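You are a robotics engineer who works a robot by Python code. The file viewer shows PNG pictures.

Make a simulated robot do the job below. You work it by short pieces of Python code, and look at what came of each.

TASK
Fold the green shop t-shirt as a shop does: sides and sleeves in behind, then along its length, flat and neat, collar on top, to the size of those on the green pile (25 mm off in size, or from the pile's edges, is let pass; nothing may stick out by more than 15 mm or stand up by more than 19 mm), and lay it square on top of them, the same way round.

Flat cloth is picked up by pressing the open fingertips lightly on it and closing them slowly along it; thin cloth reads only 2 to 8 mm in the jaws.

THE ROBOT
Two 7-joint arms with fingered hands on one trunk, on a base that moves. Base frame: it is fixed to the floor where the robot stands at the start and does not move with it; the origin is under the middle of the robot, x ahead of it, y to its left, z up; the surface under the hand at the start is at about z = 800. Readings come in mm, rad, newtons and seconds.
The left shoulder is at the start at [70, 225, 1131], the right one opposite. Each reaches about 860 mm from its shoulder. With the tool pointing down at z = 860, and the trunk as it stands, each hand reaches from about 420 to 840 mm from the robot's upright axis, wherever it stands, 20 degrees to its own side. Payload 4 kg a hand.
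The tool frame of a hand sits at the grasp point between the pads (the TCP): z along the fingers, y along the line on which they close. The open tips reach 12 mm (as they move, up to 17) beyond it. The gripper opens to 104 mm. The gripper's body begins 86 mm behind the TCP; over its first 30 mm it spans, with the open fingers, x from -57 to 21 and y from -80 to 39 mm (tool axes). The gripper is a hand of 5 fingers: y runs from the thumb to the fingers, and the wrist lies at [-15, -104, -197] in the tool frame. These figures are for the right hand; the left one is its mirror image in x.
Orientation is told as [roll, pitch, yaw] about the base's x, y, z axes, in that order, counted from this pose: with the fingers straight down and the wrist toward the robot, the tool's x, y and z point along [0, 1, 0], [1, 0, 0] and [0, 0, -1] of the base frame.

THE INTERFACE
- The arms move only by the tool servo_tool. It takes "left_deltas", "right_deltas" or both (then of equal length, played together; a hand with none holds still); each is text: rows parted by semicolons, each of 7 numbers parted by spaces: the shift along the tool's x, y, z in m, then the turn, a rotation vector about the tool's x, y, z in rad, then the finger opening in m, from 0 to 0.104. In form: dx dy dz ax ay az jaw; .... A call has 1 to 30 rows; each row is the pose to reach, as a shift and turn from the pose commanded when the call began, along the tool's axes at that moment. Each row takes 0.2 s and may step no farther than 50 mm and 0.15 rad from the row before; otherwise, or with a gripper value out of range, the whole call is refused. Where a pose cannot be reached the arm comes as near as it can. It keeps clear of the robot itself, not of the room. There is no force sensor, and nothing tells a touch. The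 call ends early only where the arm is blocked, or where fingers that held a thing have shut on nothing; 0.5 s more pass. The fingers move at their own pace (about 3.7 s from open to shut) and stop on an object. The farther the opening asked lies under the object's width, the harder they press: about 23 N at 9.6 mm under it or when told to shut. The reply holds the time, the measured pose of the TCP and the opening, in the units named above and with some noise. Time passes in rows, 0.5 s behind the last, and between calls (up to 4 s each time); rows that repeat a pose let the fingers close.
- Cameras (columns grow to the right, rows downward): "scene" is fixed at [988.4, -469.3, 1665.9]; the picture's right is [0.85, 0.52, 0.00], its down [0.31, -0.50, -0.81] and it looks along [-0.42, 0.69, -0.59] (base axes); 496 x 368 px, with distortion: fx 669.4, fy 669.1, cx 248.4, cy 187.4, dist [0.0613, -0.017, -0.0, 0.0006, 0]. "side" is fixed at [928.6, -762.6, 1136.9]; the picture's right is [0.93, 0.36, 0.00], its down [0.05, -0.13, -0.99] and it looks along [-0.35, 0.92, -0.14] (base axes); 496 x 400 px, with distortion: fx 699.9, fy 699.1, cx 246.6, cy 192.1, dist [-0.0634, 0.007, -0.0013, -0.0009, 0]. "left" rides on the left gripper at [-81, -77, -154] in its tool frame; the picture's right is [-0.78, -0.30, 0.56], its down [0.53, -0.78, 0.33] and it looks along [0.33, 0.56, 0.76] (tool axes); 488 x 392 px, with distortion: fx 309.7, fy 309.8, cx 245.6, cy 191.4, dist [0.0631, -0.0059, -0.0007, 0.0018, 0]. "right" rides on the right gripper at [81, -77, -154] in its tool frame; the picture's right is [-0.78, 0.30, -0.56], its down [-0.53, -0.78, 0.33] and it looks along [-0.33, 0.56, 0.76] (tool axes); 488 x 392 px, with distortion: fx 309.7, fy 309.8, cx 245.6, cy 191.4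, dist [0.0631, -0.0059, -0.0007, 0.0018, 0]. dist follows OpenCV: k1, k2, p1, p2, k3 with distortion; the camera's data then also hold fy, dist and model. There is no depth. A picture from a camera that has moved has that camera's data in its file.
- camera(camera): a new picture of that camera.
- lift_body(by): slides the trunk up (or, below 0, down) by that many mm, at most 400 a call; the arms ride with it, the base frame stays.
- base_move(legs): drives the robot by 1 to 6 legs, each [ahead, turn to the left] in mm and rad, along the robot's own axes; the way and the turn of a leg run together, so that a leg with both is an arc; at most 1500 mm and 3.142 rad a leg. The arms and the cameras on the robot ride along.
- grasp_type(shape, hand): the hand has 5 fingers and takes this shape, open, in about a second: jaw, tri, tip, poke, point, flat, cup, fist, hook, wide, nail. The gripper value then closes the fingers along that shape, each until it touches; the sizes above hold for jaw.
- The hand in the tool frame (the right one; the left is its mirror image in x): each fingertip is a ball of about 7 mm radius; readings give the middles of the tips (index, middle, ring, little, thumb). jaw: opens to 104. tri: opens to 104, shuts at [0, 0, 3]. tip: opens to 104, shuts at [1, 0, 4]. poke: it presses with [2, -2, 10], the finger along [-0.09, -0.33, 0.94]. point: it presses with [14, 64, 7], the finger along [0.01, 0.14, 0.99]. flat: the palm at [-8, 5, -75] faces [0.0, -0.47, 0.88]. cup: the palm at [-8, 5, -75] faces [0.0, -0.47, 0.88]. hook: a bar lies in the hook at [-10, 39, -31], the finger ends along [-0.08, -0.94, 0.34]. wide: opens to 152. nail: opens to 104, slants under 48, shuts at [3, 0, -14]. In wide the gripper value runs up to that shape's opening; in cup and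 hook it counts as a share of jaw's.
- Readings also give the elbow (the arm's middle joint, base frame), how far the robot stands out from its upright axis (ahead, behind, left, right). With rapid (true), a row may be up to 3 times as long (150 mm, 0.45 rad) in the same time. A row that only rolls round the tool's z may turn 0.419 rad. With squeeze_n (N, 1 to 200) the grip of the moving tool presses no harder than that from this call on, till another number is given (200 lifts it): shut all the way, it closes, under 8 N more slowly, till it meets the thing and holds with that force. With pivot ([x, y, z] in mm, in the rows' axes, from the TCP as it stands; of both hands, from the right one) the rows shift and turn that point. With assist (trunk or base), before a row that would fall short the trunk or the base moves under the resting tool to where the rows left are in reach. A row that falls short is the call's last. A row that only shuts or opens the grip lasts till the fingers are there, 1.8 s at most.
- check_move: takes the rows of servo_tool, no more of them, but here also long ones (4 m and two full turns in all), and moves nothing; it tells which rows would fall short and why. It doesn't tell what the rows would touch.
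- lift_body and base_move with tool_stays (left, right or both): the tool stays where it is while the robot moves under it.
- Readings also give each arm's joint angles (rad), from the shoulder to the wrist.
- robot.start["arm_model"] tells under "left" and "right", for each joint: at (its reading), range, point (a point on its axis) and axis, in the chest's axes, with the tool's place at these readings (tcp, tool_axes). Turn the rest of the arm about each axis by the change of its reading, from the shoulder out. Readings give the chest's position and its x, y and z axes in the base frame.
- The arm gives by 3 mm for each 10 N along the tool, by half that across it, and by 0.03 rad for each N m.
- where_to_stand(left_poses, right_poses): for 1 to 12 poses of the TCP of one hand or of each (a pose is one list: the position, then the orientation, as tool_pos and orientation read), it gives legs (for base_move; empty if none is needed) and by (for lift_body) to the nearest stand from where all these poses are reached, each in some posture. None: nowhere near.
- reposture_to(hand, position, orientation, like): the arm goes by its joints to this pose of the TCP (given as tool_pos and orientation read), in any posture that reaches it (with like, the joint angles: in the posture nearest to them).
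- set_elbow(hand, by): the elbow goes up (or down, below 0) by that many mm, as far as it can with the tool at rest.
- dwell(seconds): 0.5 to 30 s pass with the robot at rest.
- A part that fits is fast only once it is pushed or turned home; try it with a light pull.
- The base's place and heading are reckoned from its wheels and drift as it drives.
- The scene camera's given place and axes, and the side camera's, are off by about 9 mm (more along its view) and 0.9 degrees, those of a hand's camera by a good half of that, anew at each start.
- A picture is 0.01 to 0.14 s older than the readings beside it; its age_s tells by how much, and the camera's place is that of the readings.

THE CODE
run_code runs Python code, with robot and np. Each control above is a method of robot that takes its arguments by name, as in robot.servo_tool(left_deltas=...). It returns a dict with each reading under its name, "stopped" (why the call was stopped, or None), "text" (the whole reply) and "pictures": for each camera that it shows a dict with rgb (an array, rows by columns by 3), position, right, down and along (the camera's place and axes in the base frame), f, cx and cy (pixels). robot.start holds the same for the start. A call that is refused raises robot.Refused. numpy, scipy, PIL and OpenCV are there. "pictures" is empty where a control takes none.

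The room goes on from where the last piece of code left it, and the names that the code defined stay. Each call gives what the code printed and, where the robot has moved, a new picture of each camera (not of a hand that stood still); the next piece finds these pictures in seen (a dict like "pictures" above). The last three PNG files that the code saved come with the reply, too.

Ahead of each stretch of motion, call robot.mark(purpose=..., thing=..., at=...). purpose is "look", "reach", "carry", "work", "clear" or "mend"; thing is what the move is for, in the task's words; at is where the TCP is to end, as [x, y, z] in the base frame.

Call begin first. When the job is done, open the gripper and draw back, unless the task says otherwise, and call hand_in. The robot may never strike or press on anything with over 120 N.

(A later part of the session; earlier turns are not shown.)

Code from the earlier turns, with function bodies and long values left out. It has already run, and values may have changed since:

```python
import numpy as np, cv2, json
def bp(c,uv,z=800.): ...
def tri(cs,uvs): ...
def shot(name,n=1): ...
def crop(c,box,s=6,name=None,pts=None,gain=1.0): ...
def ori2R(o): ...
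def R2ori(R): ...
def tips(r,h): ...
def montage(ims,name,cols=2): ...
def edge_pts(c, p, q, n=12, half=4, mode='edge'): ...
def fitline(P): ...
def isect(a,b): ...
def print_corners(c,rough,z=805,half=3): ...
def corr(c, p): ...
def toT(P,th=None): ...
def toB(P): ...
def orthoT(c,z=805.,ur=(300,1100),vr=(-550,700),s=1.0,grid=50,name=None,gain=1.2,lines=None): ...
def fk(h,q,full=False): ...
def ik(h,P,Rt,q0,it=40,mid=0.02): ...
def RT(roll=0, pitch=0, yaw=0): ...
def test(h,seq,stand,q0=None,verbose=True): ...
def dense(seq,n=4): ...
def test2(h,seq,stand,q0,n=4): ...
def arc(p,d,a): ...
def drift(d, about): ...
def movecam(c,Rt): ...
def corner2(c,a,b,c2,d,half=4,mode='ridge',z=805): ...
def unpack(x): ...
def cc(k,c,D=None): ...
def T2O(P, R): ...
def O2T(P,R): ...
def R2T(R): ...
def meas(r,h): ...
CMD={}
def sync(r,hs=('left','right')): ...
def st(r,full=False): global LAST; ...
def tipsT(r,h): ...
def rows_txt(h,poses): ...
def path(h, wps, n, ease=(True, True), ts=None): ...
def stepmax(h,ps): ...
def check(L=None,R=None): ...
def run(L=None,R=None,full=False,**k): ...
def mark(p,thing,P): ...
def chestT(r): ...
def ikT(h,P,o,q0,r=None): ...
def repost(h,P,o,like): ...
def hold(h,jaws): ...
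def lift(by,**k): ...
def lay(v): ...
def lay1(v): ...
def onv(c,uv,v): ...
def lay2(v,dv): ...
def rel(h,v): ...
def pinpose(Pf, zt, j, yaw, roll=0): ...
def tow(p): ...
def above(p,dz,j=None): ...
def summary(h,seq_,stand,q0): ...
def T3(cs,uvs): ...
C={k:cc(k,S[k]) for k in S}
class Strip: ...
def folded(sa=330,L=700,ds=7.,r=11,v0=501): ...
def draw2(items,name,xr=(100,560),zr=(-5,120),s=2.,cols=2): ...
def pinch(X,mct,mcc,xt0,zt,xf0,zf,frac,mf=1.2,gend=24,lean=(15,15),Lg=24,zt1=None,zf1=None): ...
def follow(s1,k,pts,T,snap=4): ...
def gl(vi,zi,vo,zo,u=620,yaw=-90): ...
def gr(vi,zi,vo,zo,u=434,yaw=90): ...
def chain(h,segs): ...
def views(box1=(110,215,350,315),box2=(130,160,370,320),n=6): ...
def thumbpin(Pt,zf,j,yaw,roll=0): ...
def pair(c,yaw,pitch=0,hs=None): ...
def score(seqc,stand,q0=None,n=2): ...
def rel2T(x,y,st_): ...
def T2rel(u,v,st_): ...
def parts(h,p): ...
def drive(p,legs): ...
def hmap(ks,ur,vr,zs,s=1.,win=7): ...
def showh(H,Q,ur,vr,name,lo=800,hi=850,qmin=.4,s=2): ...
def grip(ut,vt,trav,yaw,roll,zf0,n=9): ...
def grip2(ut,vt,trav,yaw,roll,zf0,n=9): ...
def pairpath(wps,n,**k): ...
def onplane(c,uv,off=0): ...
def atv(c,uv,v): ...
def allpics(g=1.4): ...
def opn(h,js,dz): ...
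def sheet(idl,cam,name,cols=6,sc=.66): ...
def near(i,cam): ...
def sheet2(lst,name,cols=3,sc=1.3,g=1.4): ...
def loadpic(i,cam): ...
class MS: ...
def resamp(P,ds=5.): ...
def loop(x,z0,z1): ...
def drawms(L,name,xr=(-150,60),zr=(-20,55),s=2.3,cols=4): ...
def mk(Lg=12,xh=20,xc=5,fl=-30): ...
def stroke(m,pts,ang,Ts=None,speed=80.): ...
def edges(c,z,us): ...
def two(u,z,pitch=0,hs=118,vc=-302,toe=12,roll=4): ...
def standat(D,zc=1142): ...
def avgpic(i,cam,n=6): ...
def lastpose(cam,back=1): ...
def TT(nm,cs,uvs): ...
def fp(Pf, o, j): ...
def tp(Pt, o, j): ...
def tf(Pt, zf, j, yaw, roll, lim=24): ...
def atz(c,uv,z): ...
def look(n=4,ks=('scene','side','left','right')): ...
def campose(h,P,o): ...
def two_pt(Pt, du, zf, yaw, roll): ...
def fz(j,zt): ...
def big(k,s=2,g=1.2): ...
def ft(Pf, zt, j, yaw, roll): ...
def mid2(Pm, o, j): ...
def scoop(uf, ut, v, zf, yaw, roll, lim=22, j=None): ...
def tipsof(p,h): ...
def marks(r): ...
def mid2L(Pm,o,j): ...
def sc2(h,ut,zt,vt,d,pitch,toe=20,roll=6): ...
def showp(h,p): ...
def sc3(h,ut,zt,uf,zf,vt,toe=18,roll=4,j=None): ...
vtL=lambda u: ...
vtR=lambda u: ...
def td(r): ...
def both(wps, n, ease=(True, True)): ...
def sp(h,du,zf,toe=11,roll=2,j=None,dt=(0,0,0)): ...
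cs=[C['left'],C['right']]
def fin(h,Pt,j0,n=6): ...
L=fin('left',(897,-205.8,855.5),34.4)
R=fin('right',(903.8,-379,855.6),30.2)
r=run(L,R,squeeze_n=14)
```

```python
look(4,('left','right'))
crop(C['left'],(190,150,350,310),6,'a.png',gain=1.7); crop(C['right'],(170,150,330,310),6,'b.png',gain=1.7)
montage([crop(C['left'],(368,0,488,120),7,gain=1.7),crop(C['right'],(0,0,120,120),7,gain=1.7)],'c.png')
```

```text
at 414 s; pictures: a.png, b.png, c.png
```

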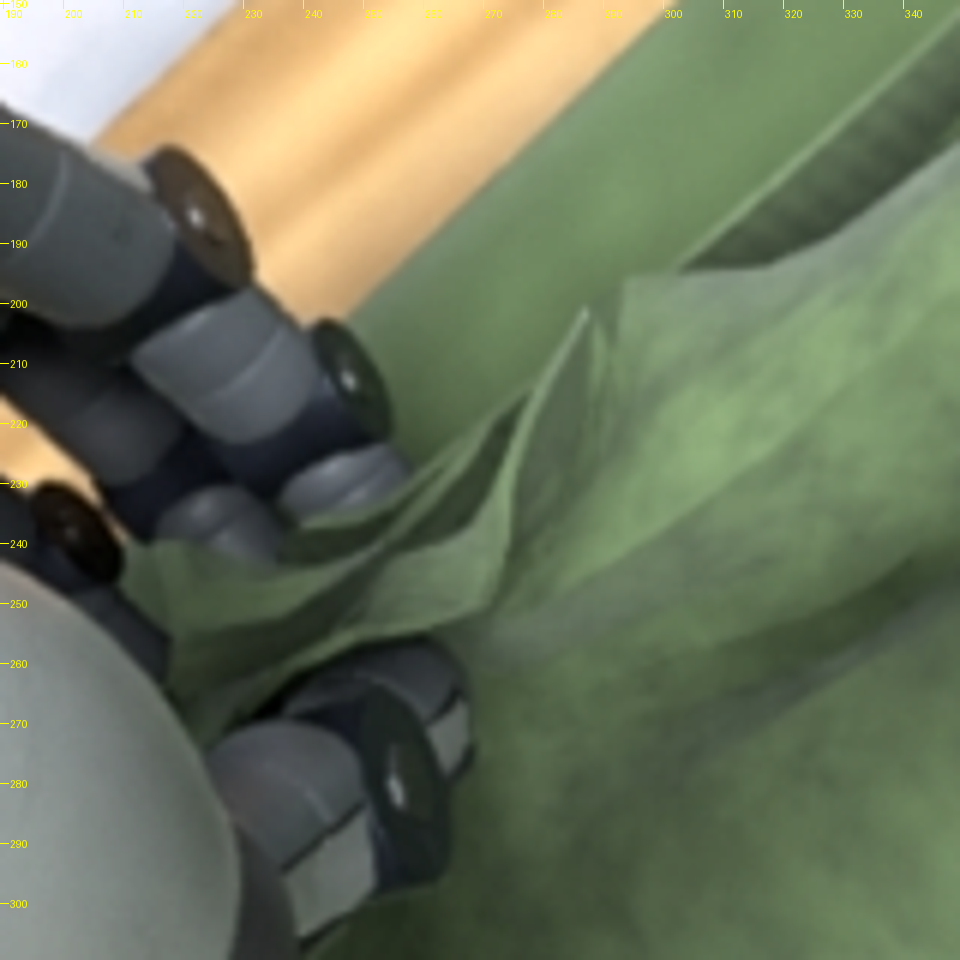

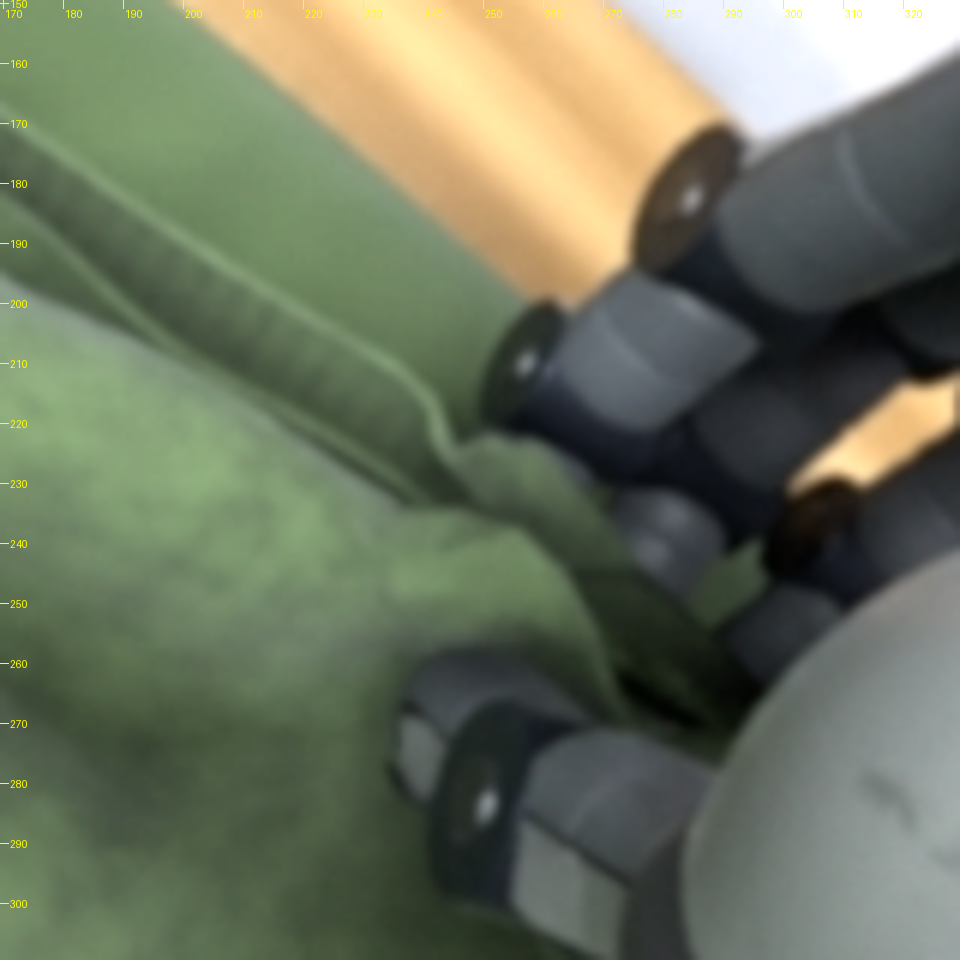

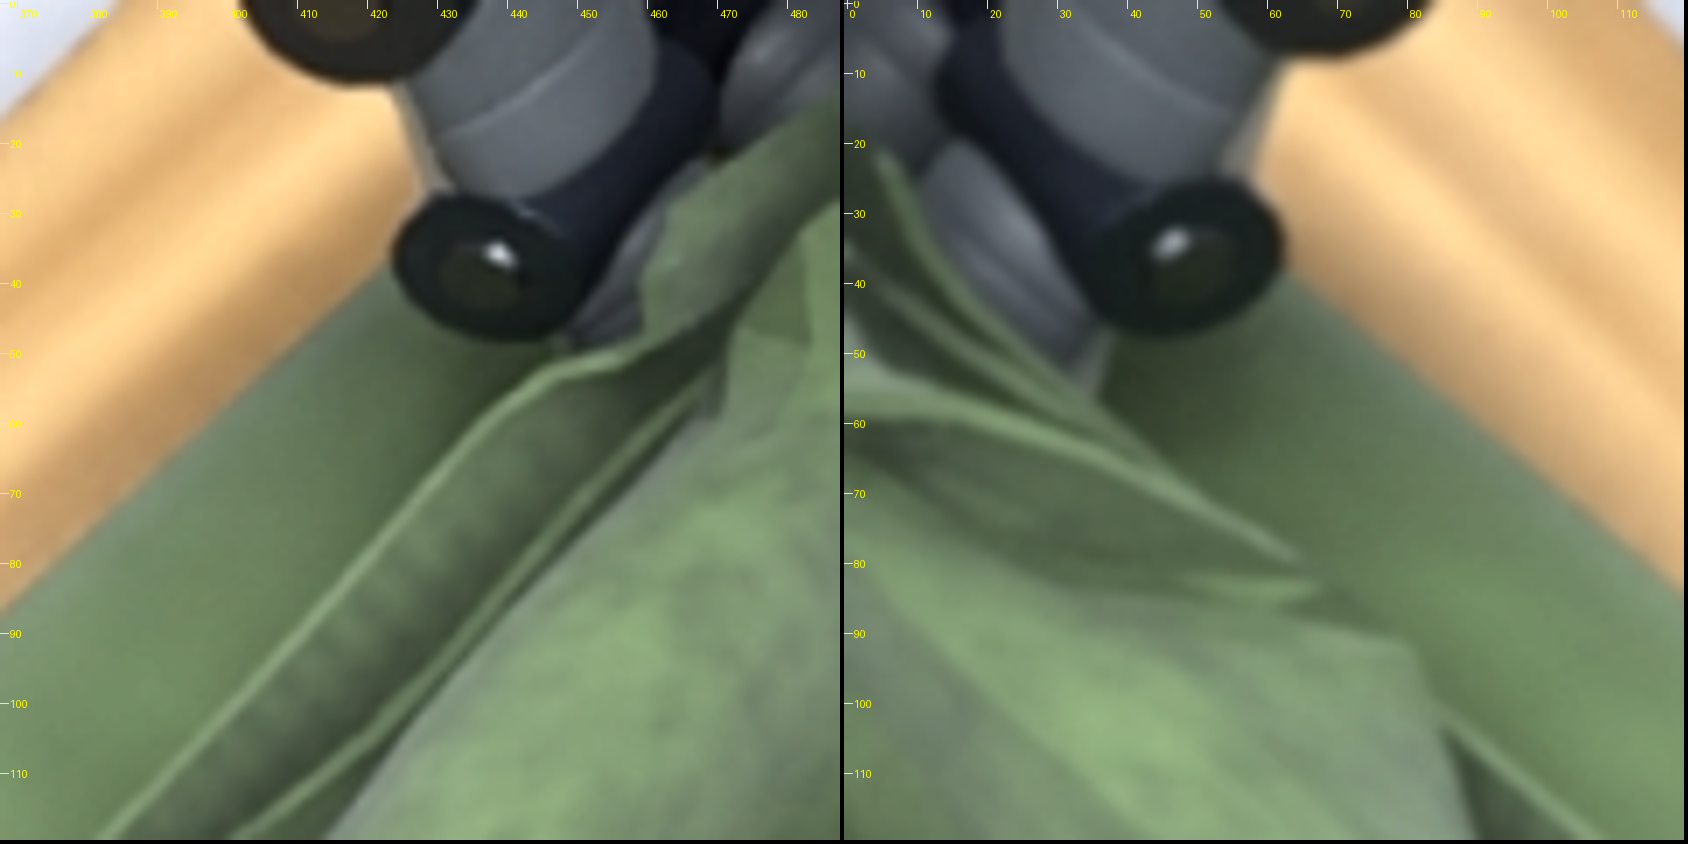

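```python
cs=[C['left'],C['right']]
TT('collar cornerR',cs,[(446,53),(237,212)])
TT('neckR a',cs,[(463,28),(258,223)])
TT('neckR b',cs,[(459,41),(249,222)])
TT('hemR',cs,[(480,33),(256,238)])
TT('hem L back',cs,[(287,201),(65,80)])
TT('hem L front',cs,[(294,196),(80,92)])
ur=(780,980); vr=(-400,-190)
H,Q=hmap(('left','right'),ur,vr,np.arange(836,900,2.),win=5)
I=showh(H,Q,ur,vr,None,lo=836,hi=890,qmin=.45,s=4)
o=orthoT(C['left'],z=870,ur=ur,vr=vr,s=4,grid=20,gain=1.5)
montage([I,o],'a.png')
for v in(-250,-270,-295,-320,-340): print(v,[(u,int(H[ur[1]-u,vr[1]-v]),round(float(Q[ur[1]-u,vr[1]-v]),1)) for u in range(830,950,10)])
```

```text
collar cornerR [ 912.1 -347.   885.1] [[-0.4, -0.4], [-0.3, 0.4]]
neckR a [ 917.1 -360.2  884. ] [[0.2, 0.2], [0.1, -0.2]]
neckR b [ 915.8 -356.6  880.8] [[-0.3, -0.3], [-0.2, 0.3]]
hemR [ 915.3 -366.4  875.4] [[0.1, 0.1], [0.1, -0.1]]
hem L back [ 911.4 -248.7  877.3] [[0.3, 0.3], [0.4, -0.4]]
hem L front [ 917.5 -252.4  869. ] [[-0.1, -0.1], [-0.1, 0.1]]
-250 [(830, 842, 0.0), (840, 836, -0.0), (850, 898, 0.3), (860, 888, 0.6), (870, 880, 0.6), (880, 890, 0.5), (890, 884, 0.7), (900, 872, 0.9), (910, 870, 0.9), (920, 882, 0.8), (930, 874, 0.9), (940, 892, 0.9)]
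-270 [(830, 836, -0.1), (840, 846, -0.1), (850, 898, 0.1), (860, 836, 0.2), (870, 898, 0.5), (880, 856, 0.8), (890, 872, 0.9), (900, 868, 0.9), (910, 862, 1.0), (920, 860, 1.0), (930, 898, 1.0), (940, 892, 1.0)]
-295 [(830, 852, 0.2), (840, 890, 0.1), (850, 888, 0.4), (860, 898, 0.7), (870, 862, 0.9), (880, 856, 1.0), (890, 874, 1.0), (900, 870, 0.9), (910, 870, 1.0), (920, 866, 1.0), (930, 898, 1.0), (940, 886, 1.0)]
-320 [(830, 840, -0.0), (840, 836, -0.0), (850, 848, -0.1), (860, 898, 0.3), (870, 898, 0.4), (880, 898, 0.8), (890, 876, 0.9), (900, 876, 1.0), (910, 874, 1.0), (920, 864, 0.9), (930, 898, 0.9), (940, 894, 1.0)]
-340 [(830, 842, 0.0), (840, 836, 0.0), (850, 898, 0.1), (860, 890, 0.3), (870, 874, 0.6), (880, 864, 0.5), (890, 890, 0.6), (900, 880, 0.8), (910, 872, 0.9), (920, 864, 0.9), (930, 896, 0.9), (940, 888, 1.0)]
at 414 s; pictures: a.png
```

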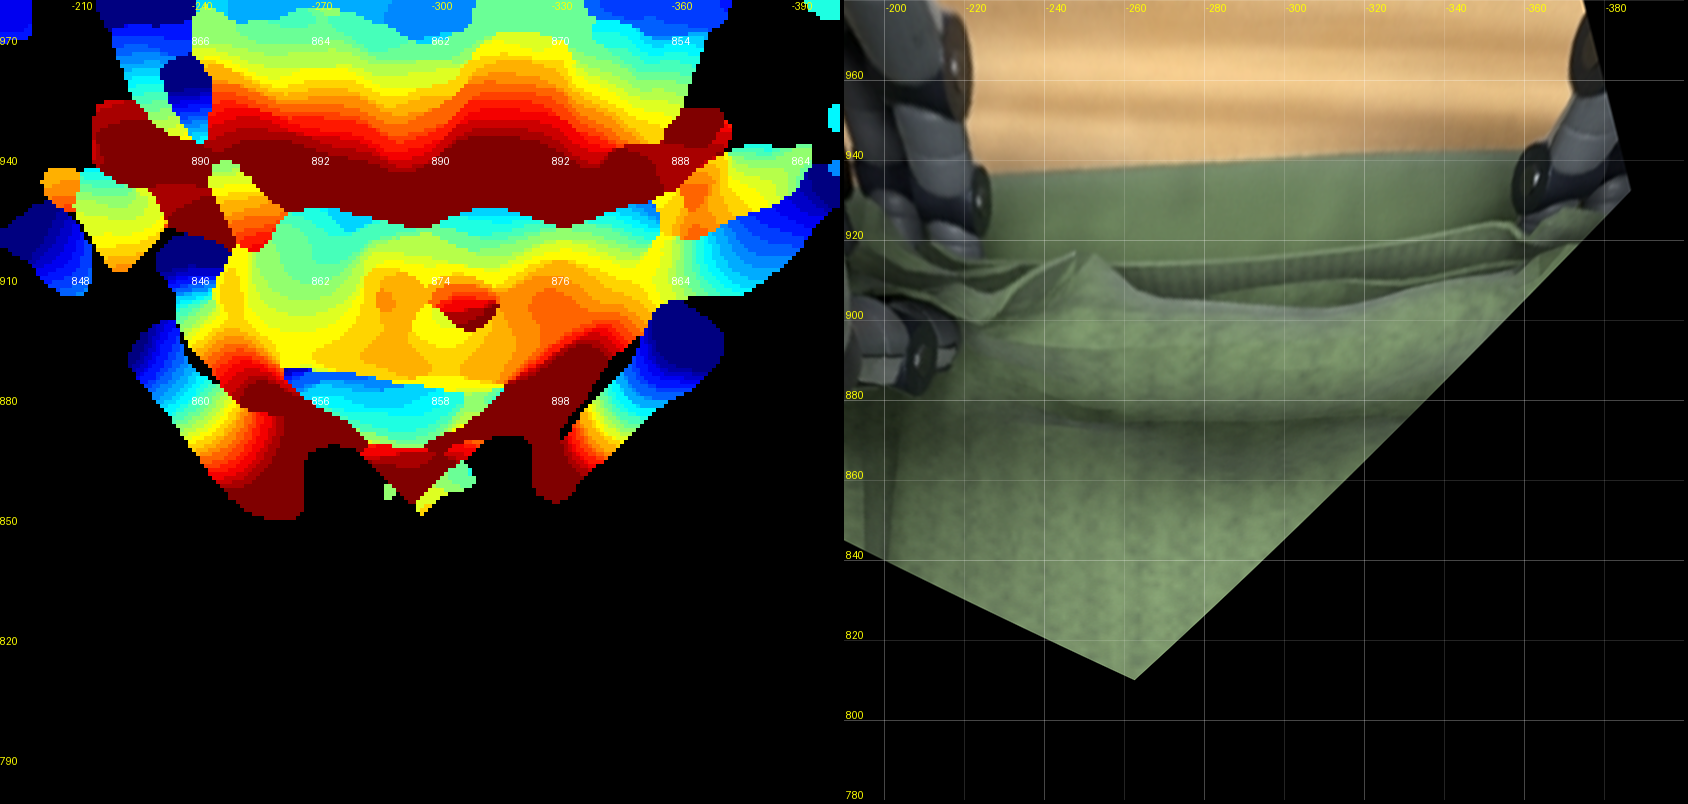

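```python
print(CMD['left'][0],CMD['right'][0])
vc=lambda u:-292.4+(u-911)*0.033
W=[(922,928,vc(925),84.5,873,7,11,2,0),(950,956,vc(953),84.5,886,10,11,2,0),(983,989,vc(986),84.5,897,13,11,2,0)]
L,R=both(W,10)
check(L,R)
```

```text
[ 908.025 -207.843  859.29 ] [ 914.825 -376.957  859.39 ]
left 10 rows, max step 12.3 mm 0.021 rad
right 10 rows, max step 12.2 mm 0.021 rad
every row is in reach
left fingertips at the last pose, as now bent (base frame): [[1022.0, -42.0, 898.0], [1023.0, -26.0, 898.0], [1020.0, -9.0, 900.0], [1019.0, 6.0, 911.0], [1003.0, -37.0, 897.0]]
right fingertips at the last pose, as now bent (base frame): [[1053.0, -192.0, 897.0], [1058.0, -208.0, 897.0], [1061.0, -225.0, 899.0], [1065.0, -240.0, 911.0], [1034.0, -205.0, 895.0]]
at 414 s; pictures: scene, side
```

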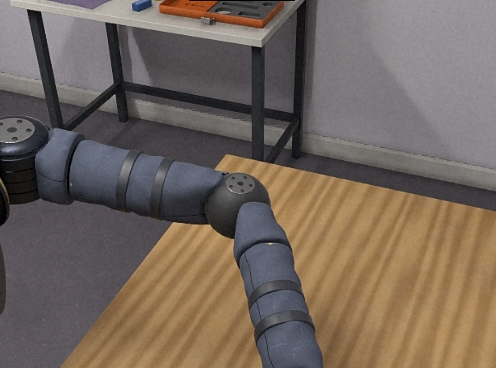

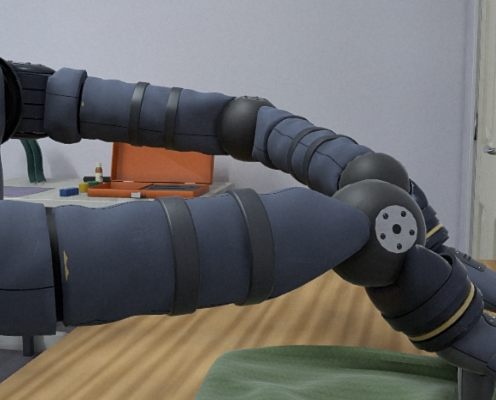

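```python
mark('work','green t-shirt packet, turn it over collar up',(986,-290,897))
r=run(L,R)
print(td(r))
look(4)
big('left',2,1.5).save('a.png'); big('right',2,1.5).save('b.png'); big('side',2,1.3).save('c.png')
```

```text
t 416.7 stopped None chest [ 193.9 -199.6 1139.1] hd -6.3
  left [ 982.7 -205.1  897.8] [ -2.   13.  -11.2] gap 11.5 meas-cmd [-0.3  0.3  0.8] q [ 1.46  0.29 -1.62  0.98  0.89 -0.78  0.93]
  right [ 988.4 -374.4  897.7] [ 1.9 13.  10.8] gap 9.6 meas-cmd [-0.6 -0.   0.7] q [ 1.32  0.17 -1.17  0.68  1.01 -0.73  0.21]
[19.4, 23.3]
at 417 s; pictures: scene, right, left, side, a.png, b.png, c.png
```

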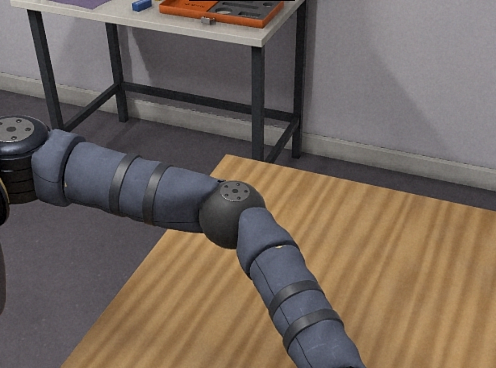

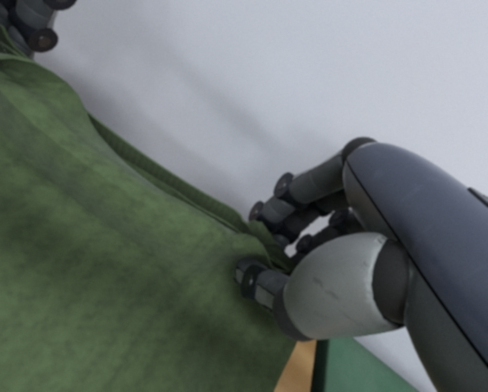

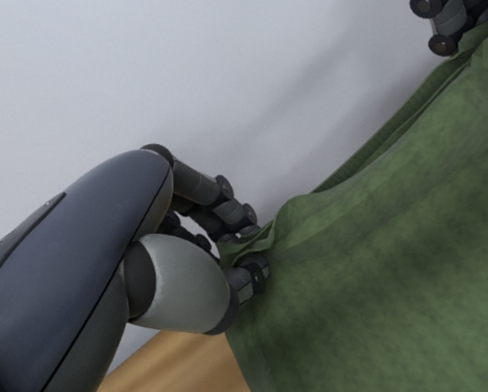

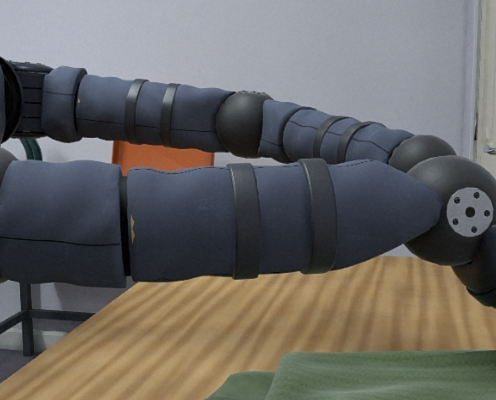

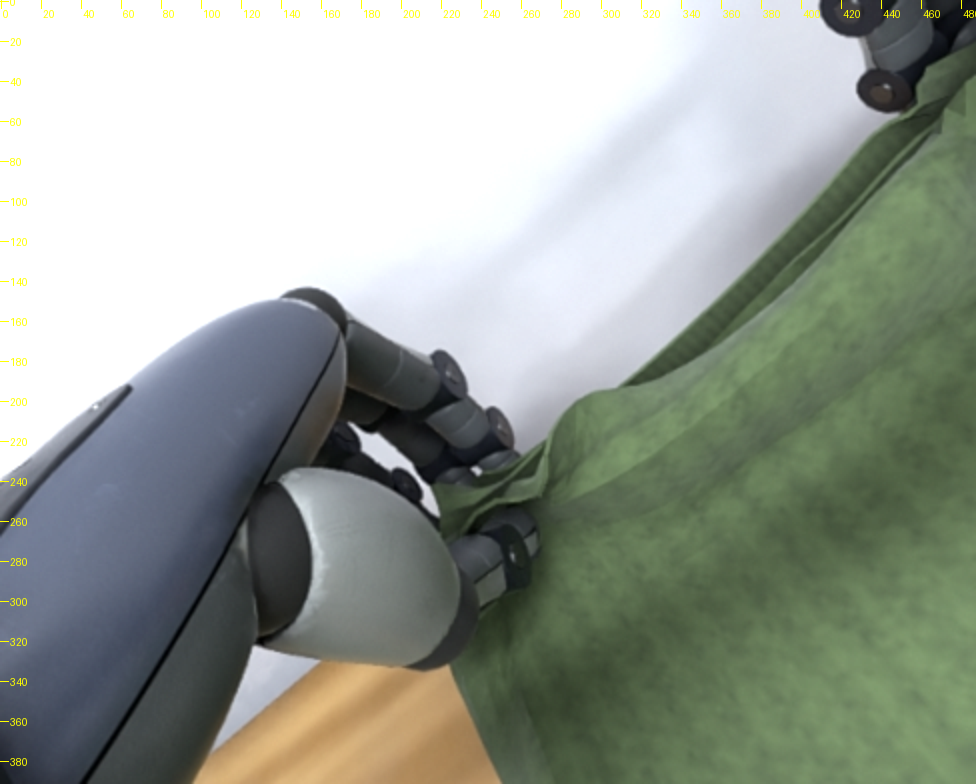

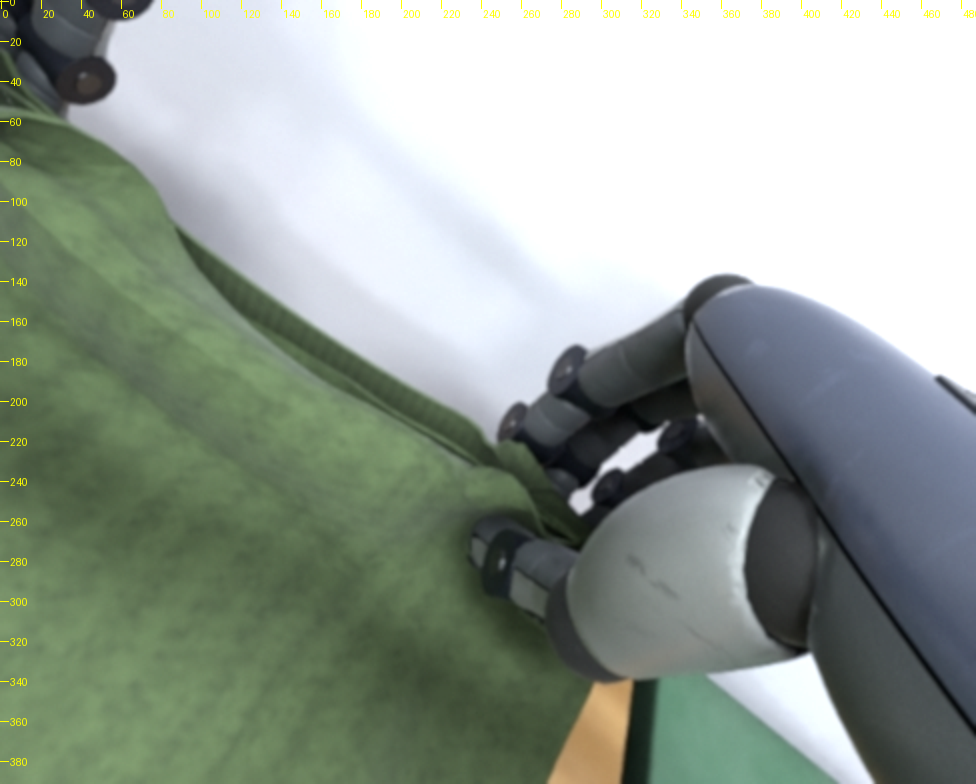

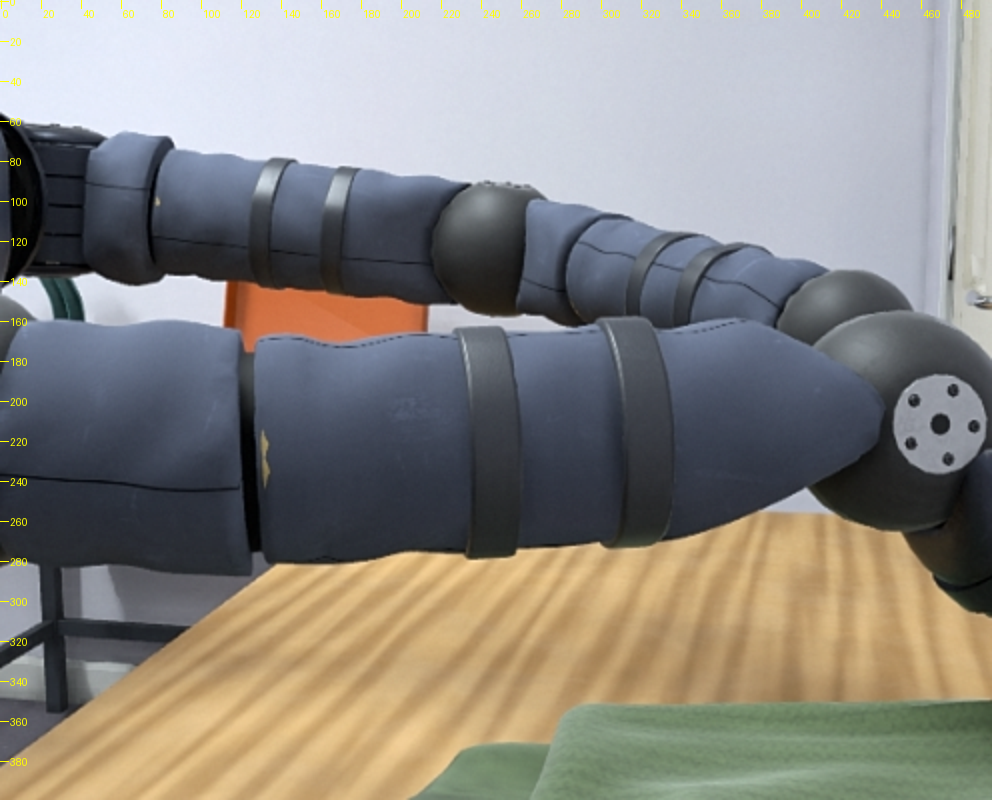

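```python
W=[(977,983,vc(980),84.5,922,12,11,2,0),(940,946,vc(943),84.5,945,9,11,2,0),(850,856,vc(853),84.5,953,4,11,2,0),(697,703,vc(700),84.5,955,0,11,2,0)]
L,R=both(W,24)
check(L,R)
mark('work','green t-shirt packet, turn it over collar up',(700,vc(700),955))
r=run(L,R)
print(td(r))
look(4)
big('left',2,1.4).save('a.png'); big('right',2,1.4).save('b.png'); big('side',2,1.3).save('c.png')
```

```text
left 24 rows, max step 16.0 mm 0.018 rad
right 24 rows, max step 16.0 mm 0.018 rad
every row is in reach
left fingertips at the last pose, as now bent (base frame): [[741.0, -100.0, 952.0], [740.0, -83.0, 951.0], [737.0, -66.0, 954.0], [738.0, -52.0, 966.0], [722.0, -96.0, 956.0]]
right fingertips at the last pose, as now bent (base frame): [[772.0, -249.0, 952.0], [775.0, -266.0, 951.0], [778.0, -283.0, 954.0], [783.0, -296.0, 966.0], [752.0, -260.0, 955.0]]
t 422.0 stopped None chest [ 193.6 -200.  1137.4] hd -6.3
  left [ 696.  -214.9  955.3] [ -1.8  -0.1 -10.9] gap 11.5 meas-cmd [-1.   0.   0.3] q [ 1.64  0.56 -1.6   2.07  0.99 -1.45  1.5 ]
  right [ 702.3 -384.1  955.1] [ 2.   0.2 10.9] gap 9.2 meas-cmd [-0.7 -0.2  0.1] q [ 1.28  0.8  -1.18  2.05  1.   -1.38  0.88]
[19.4, 22.1]
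at 422 s; pictures: scene, right, left, side, a.png, b.png, c.png
```

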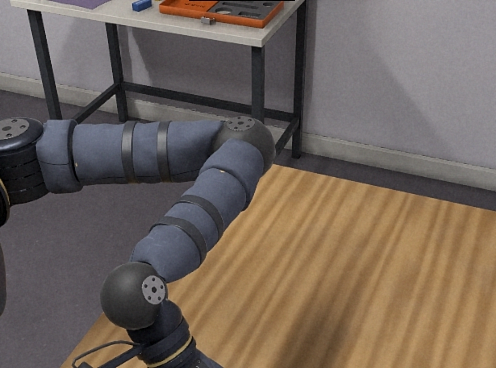

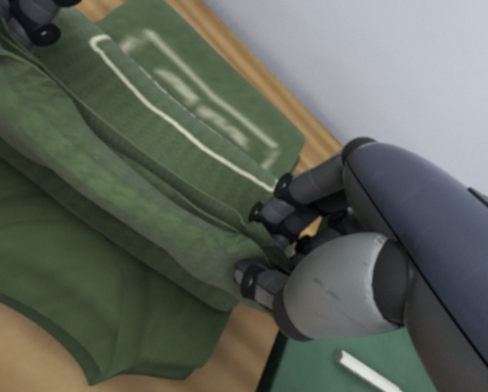

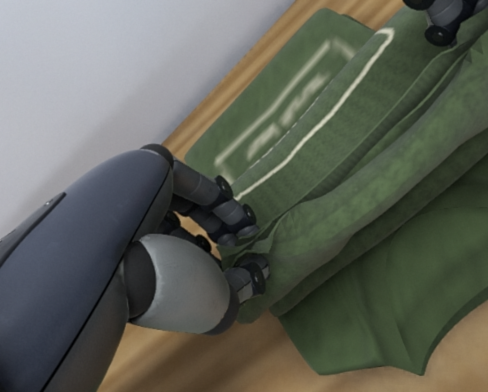

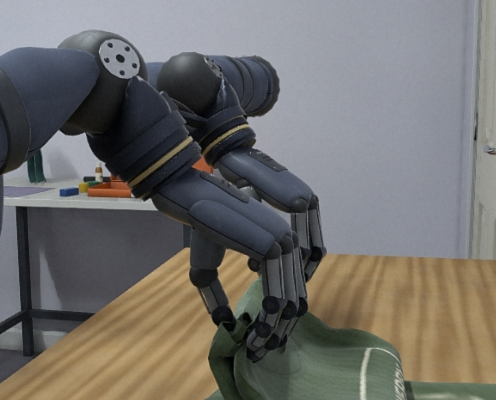

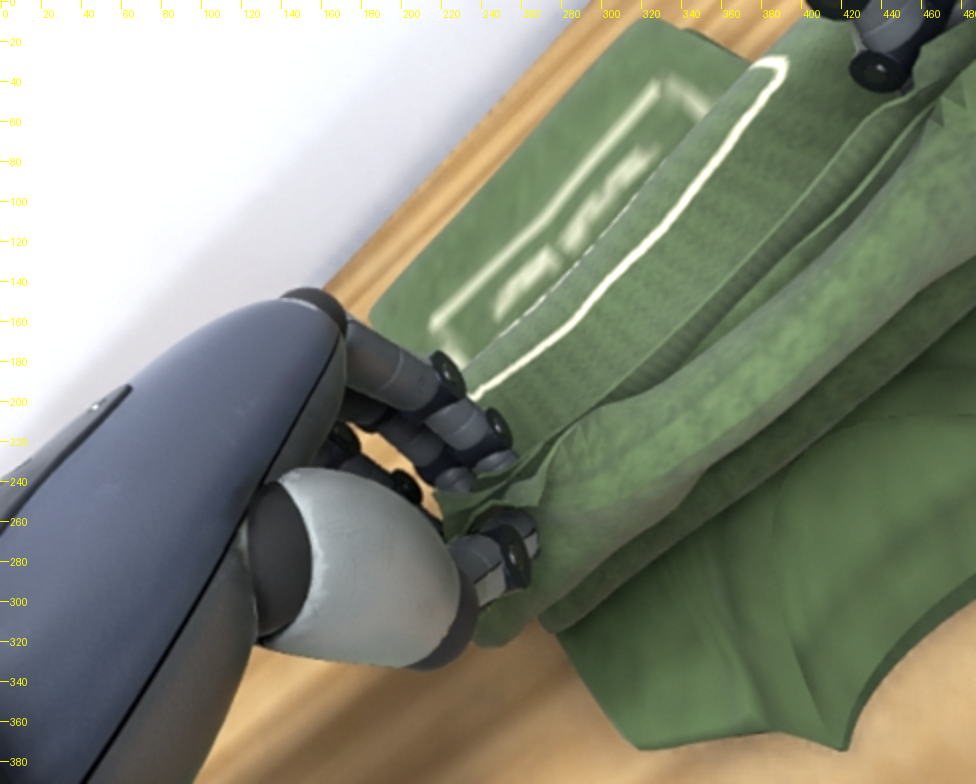

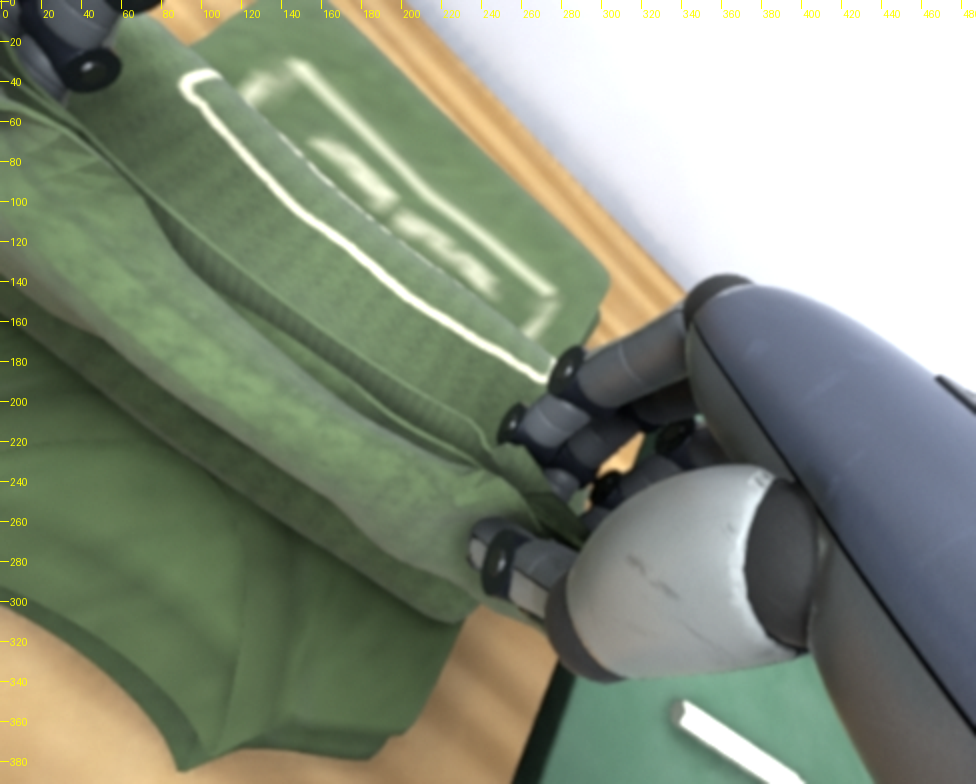

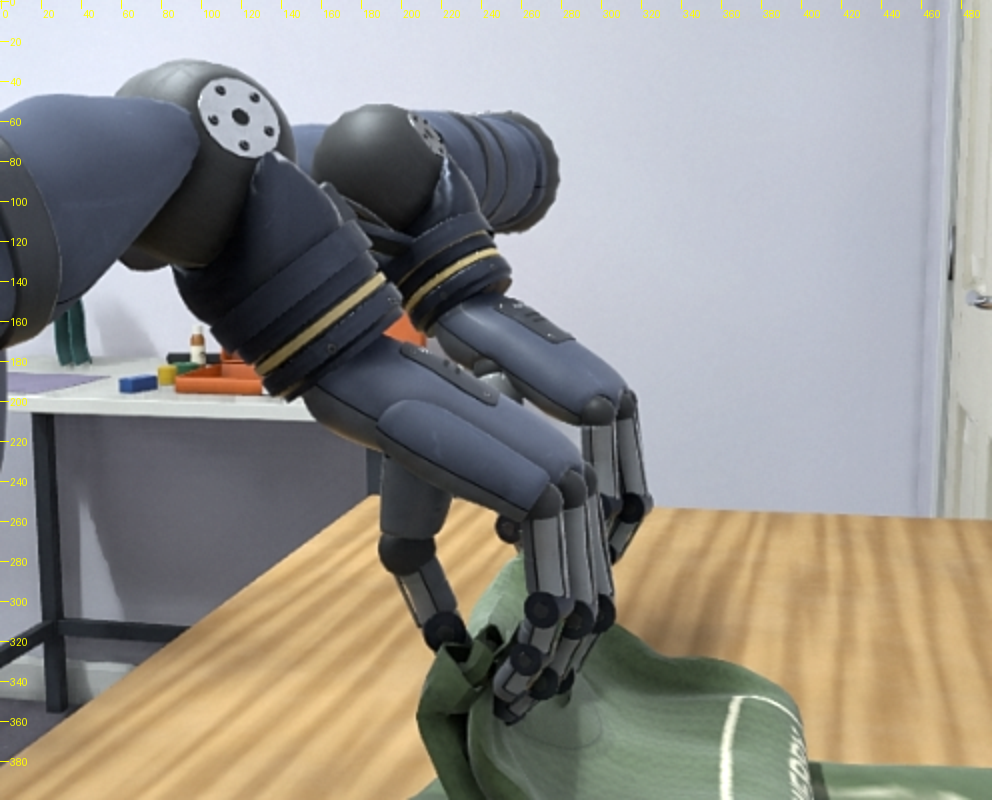

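```python
C16=dict(C)
cs=[C['left'],C['right']]
print('pile neck L (left cam)',toT(atz(C['left'],(421.5,375),839)).round(1),' shoulder L',toT(atz(C['left'],(319,374),839)).round(1))
print('pile neck R (right cam)',toT(atz(C['right'],(91,385),839)).round(1),' shoulder R',toT(atz(C['right'],(203,366),832)).round(1))
mark('work','green t-shirt packet, turn it over collar up',(700,vc(700),955))
r=robot.base_move(legs=[[-190,0]],tool_stays='both')
st(r); print(r['text'][:300]); print(td(r))
look(4)
big('left',2,1.4).save('a.png'); big('right',2,1.4).save('b.png')
```

```text
pile neck L (left cam) [ 564.3 -331.5  839. ]  shoulder L [ 608.2 -272.8  839. ]
pile neck R (right cam) [ 548.6 -465.7  839. ]  shoulder R [ 585.  -541.5  832. ]
t 426.8 stopped None chest [   4.2 -177.1 1138.2] hd -6.4
  left [ 695.6 -213.6  955.2] [ -1.8  -0.1 -10.8] gap 11.5 meas-cmd [-1.4  1.3  0.2] q [ 1.61  0.32 -1.6   1.26  1.11 -1.15  0.98]
  right [ 701.4 -382.8  955. ] [ 2.   0.1 11. ] gap 9.2 meas-cmd [-1.6  1.1 -0. ] q [ 1.4   0.44 -1.19  1.17  1.1  -1.16  0.39]
t: 426.8
left_tool_pos: [725.8, -92.6, 955.2]
left_orientation: [-0.031, 0.002, -0.021]
left_finger_gap: 11.5
left_shape: jaw
left_fingertips: [[-5.5, 13.4, 4.0], [10.7, 12.8, 4.2], [28.0, 9.4, 1.4], [42.0, 9.9, -12.1], [-2.4, -5.5, 1.0]]
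left_joint angles: [1.613, 0.325, -1.595, 1.262, 1.108, -1.15
[19.4, 22.1]
at 427 s; pictures: scene, side, a.png, b.png
```

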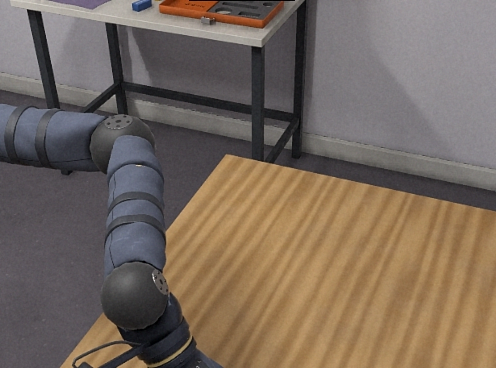

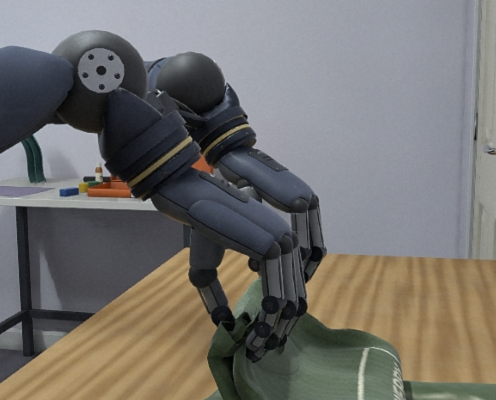

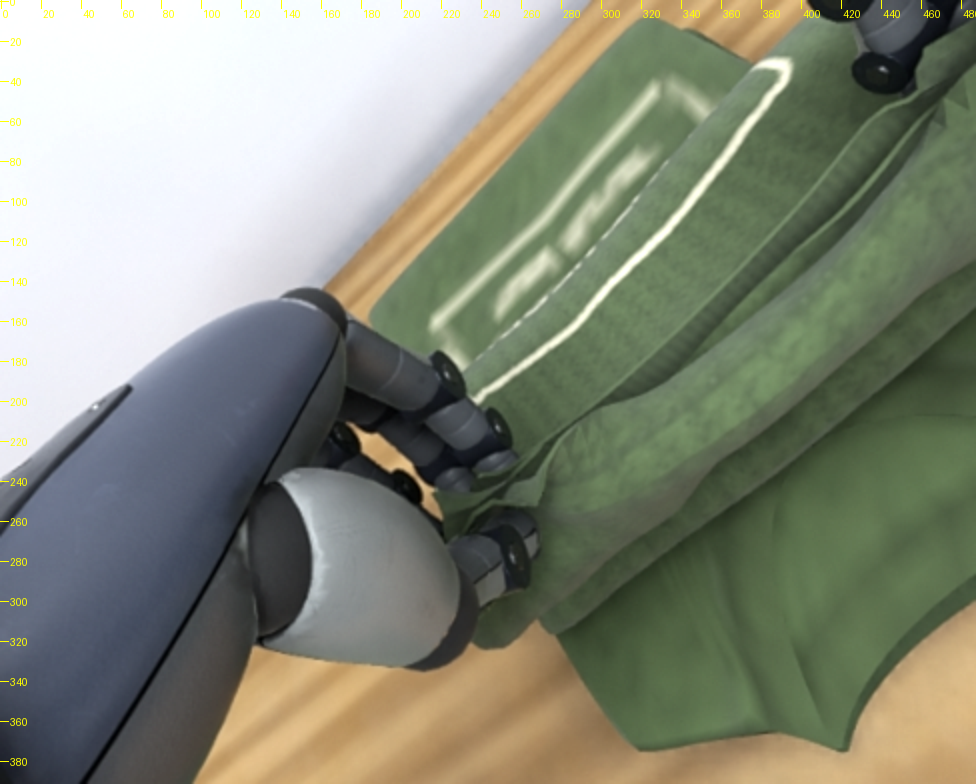

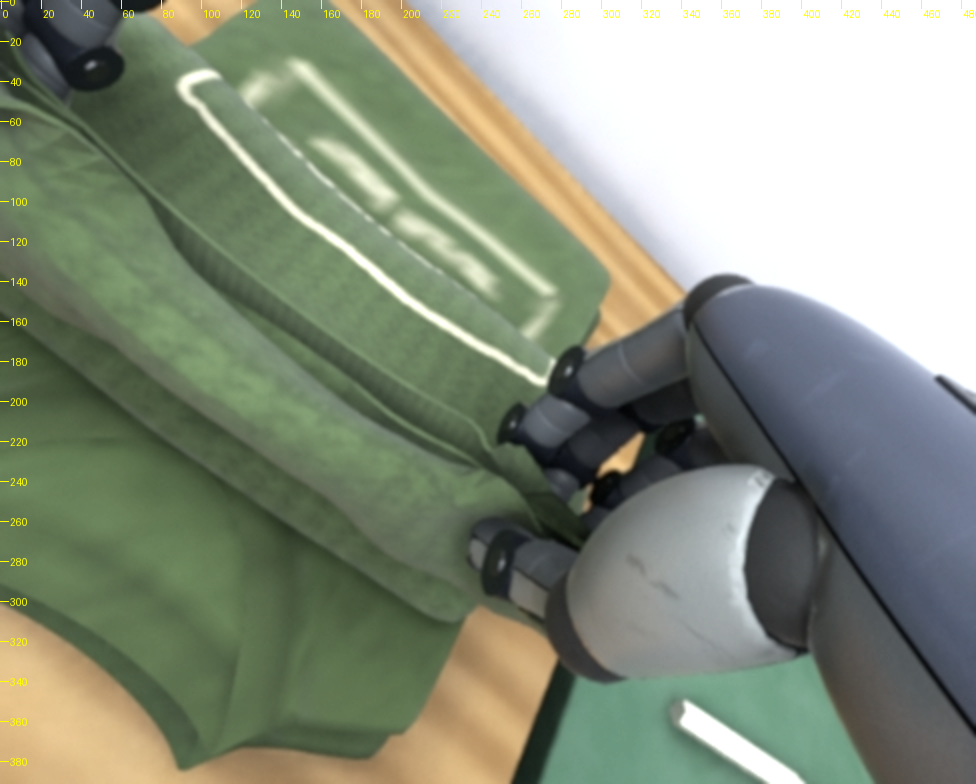

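```python
print('pile neck L',atz(C['left'],(421.5,375),839).round(1),' shoulder L',atz(C['left'],(319,374),839).round(1))
print('pile neck R',atz(C['right'],(91,385),839).round(1),' shoulder R',atz(C['right'],(203,366),832).round(1))
print('fold corner L',atz(C['left'],(277,317),850).round(1),' R',atz(C['right'],(228,311),850).round(1))
sync(r)
W=[(600,606,vc(603),84.5,962,2,11,2,0),(487,493,vc(490),84.5,966,8,11,2,0)]
L,R=both(W,17)
check(L,R)
mark('work','green t-shirt packet, turn it over collar up',(490,vc(490),966))
r=run(L,R)
print(td(r))
look(4)
big('left',2,1.4).save('a.png'); big('right',2,1.4).save('b.png'); big('side',2,1.3).save('c.png')
```

```text
pile neck L [ 610. -236.  839.]  shoulder L [ 643. -171.  839.]
pile neck R [ 614. -371.  839.]  shoulder R [ 663. -440.  832.]
fold corner L [ 693. -167.  850.]  R [ 705. -429.  850.]
left 17 rows, max step 15.9 mm 0.016 rad
right 17 rows, max step 15.9 mm 0.016 rad
every row is in reach
left fingertips at the last pose, as now bent (base frame): [[536.0, -142.0, 964.0], [535.0, -125.0, 964.0], [531.0, -108.0, 965.0], [531.0, -93.0, 978.0], [517.0, -137.0, 965.0]]
right fingertips at the last pose, as now bent (base frame): [[566.0, -291.0, 964.0], [570.0, -307.0, 963.0], [572.0, -325.0, 965.0], [577.0, -339.0, 978.0], [548.0, -302.0, 964.0]]
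t 430.8 stopped None chest [   4.4 -177.1 1136.9] hd -6.4
  left [ 487.3 -222.1  965.6] [ -1.8   7.9 -11. ] gap 11.5 meas-cmd [ 0.3 -0.3 -0.4] q [ 1.66  0.46 -1.63  2.15  0.84 -1.54  1.67]
  right [ 493.4 -391.   965.7] [ 2.   7.6 10.9] gap 9.2 meas-cmd [ 0.4 -0.3 -0.3] q [ 1.23  0.97 -1.14  2.21  0.92 -1.27  0.91]
[19.4, 22.2]
at 431 s; pictures: scene, right, left, side, a.png, b.png, c.png
```

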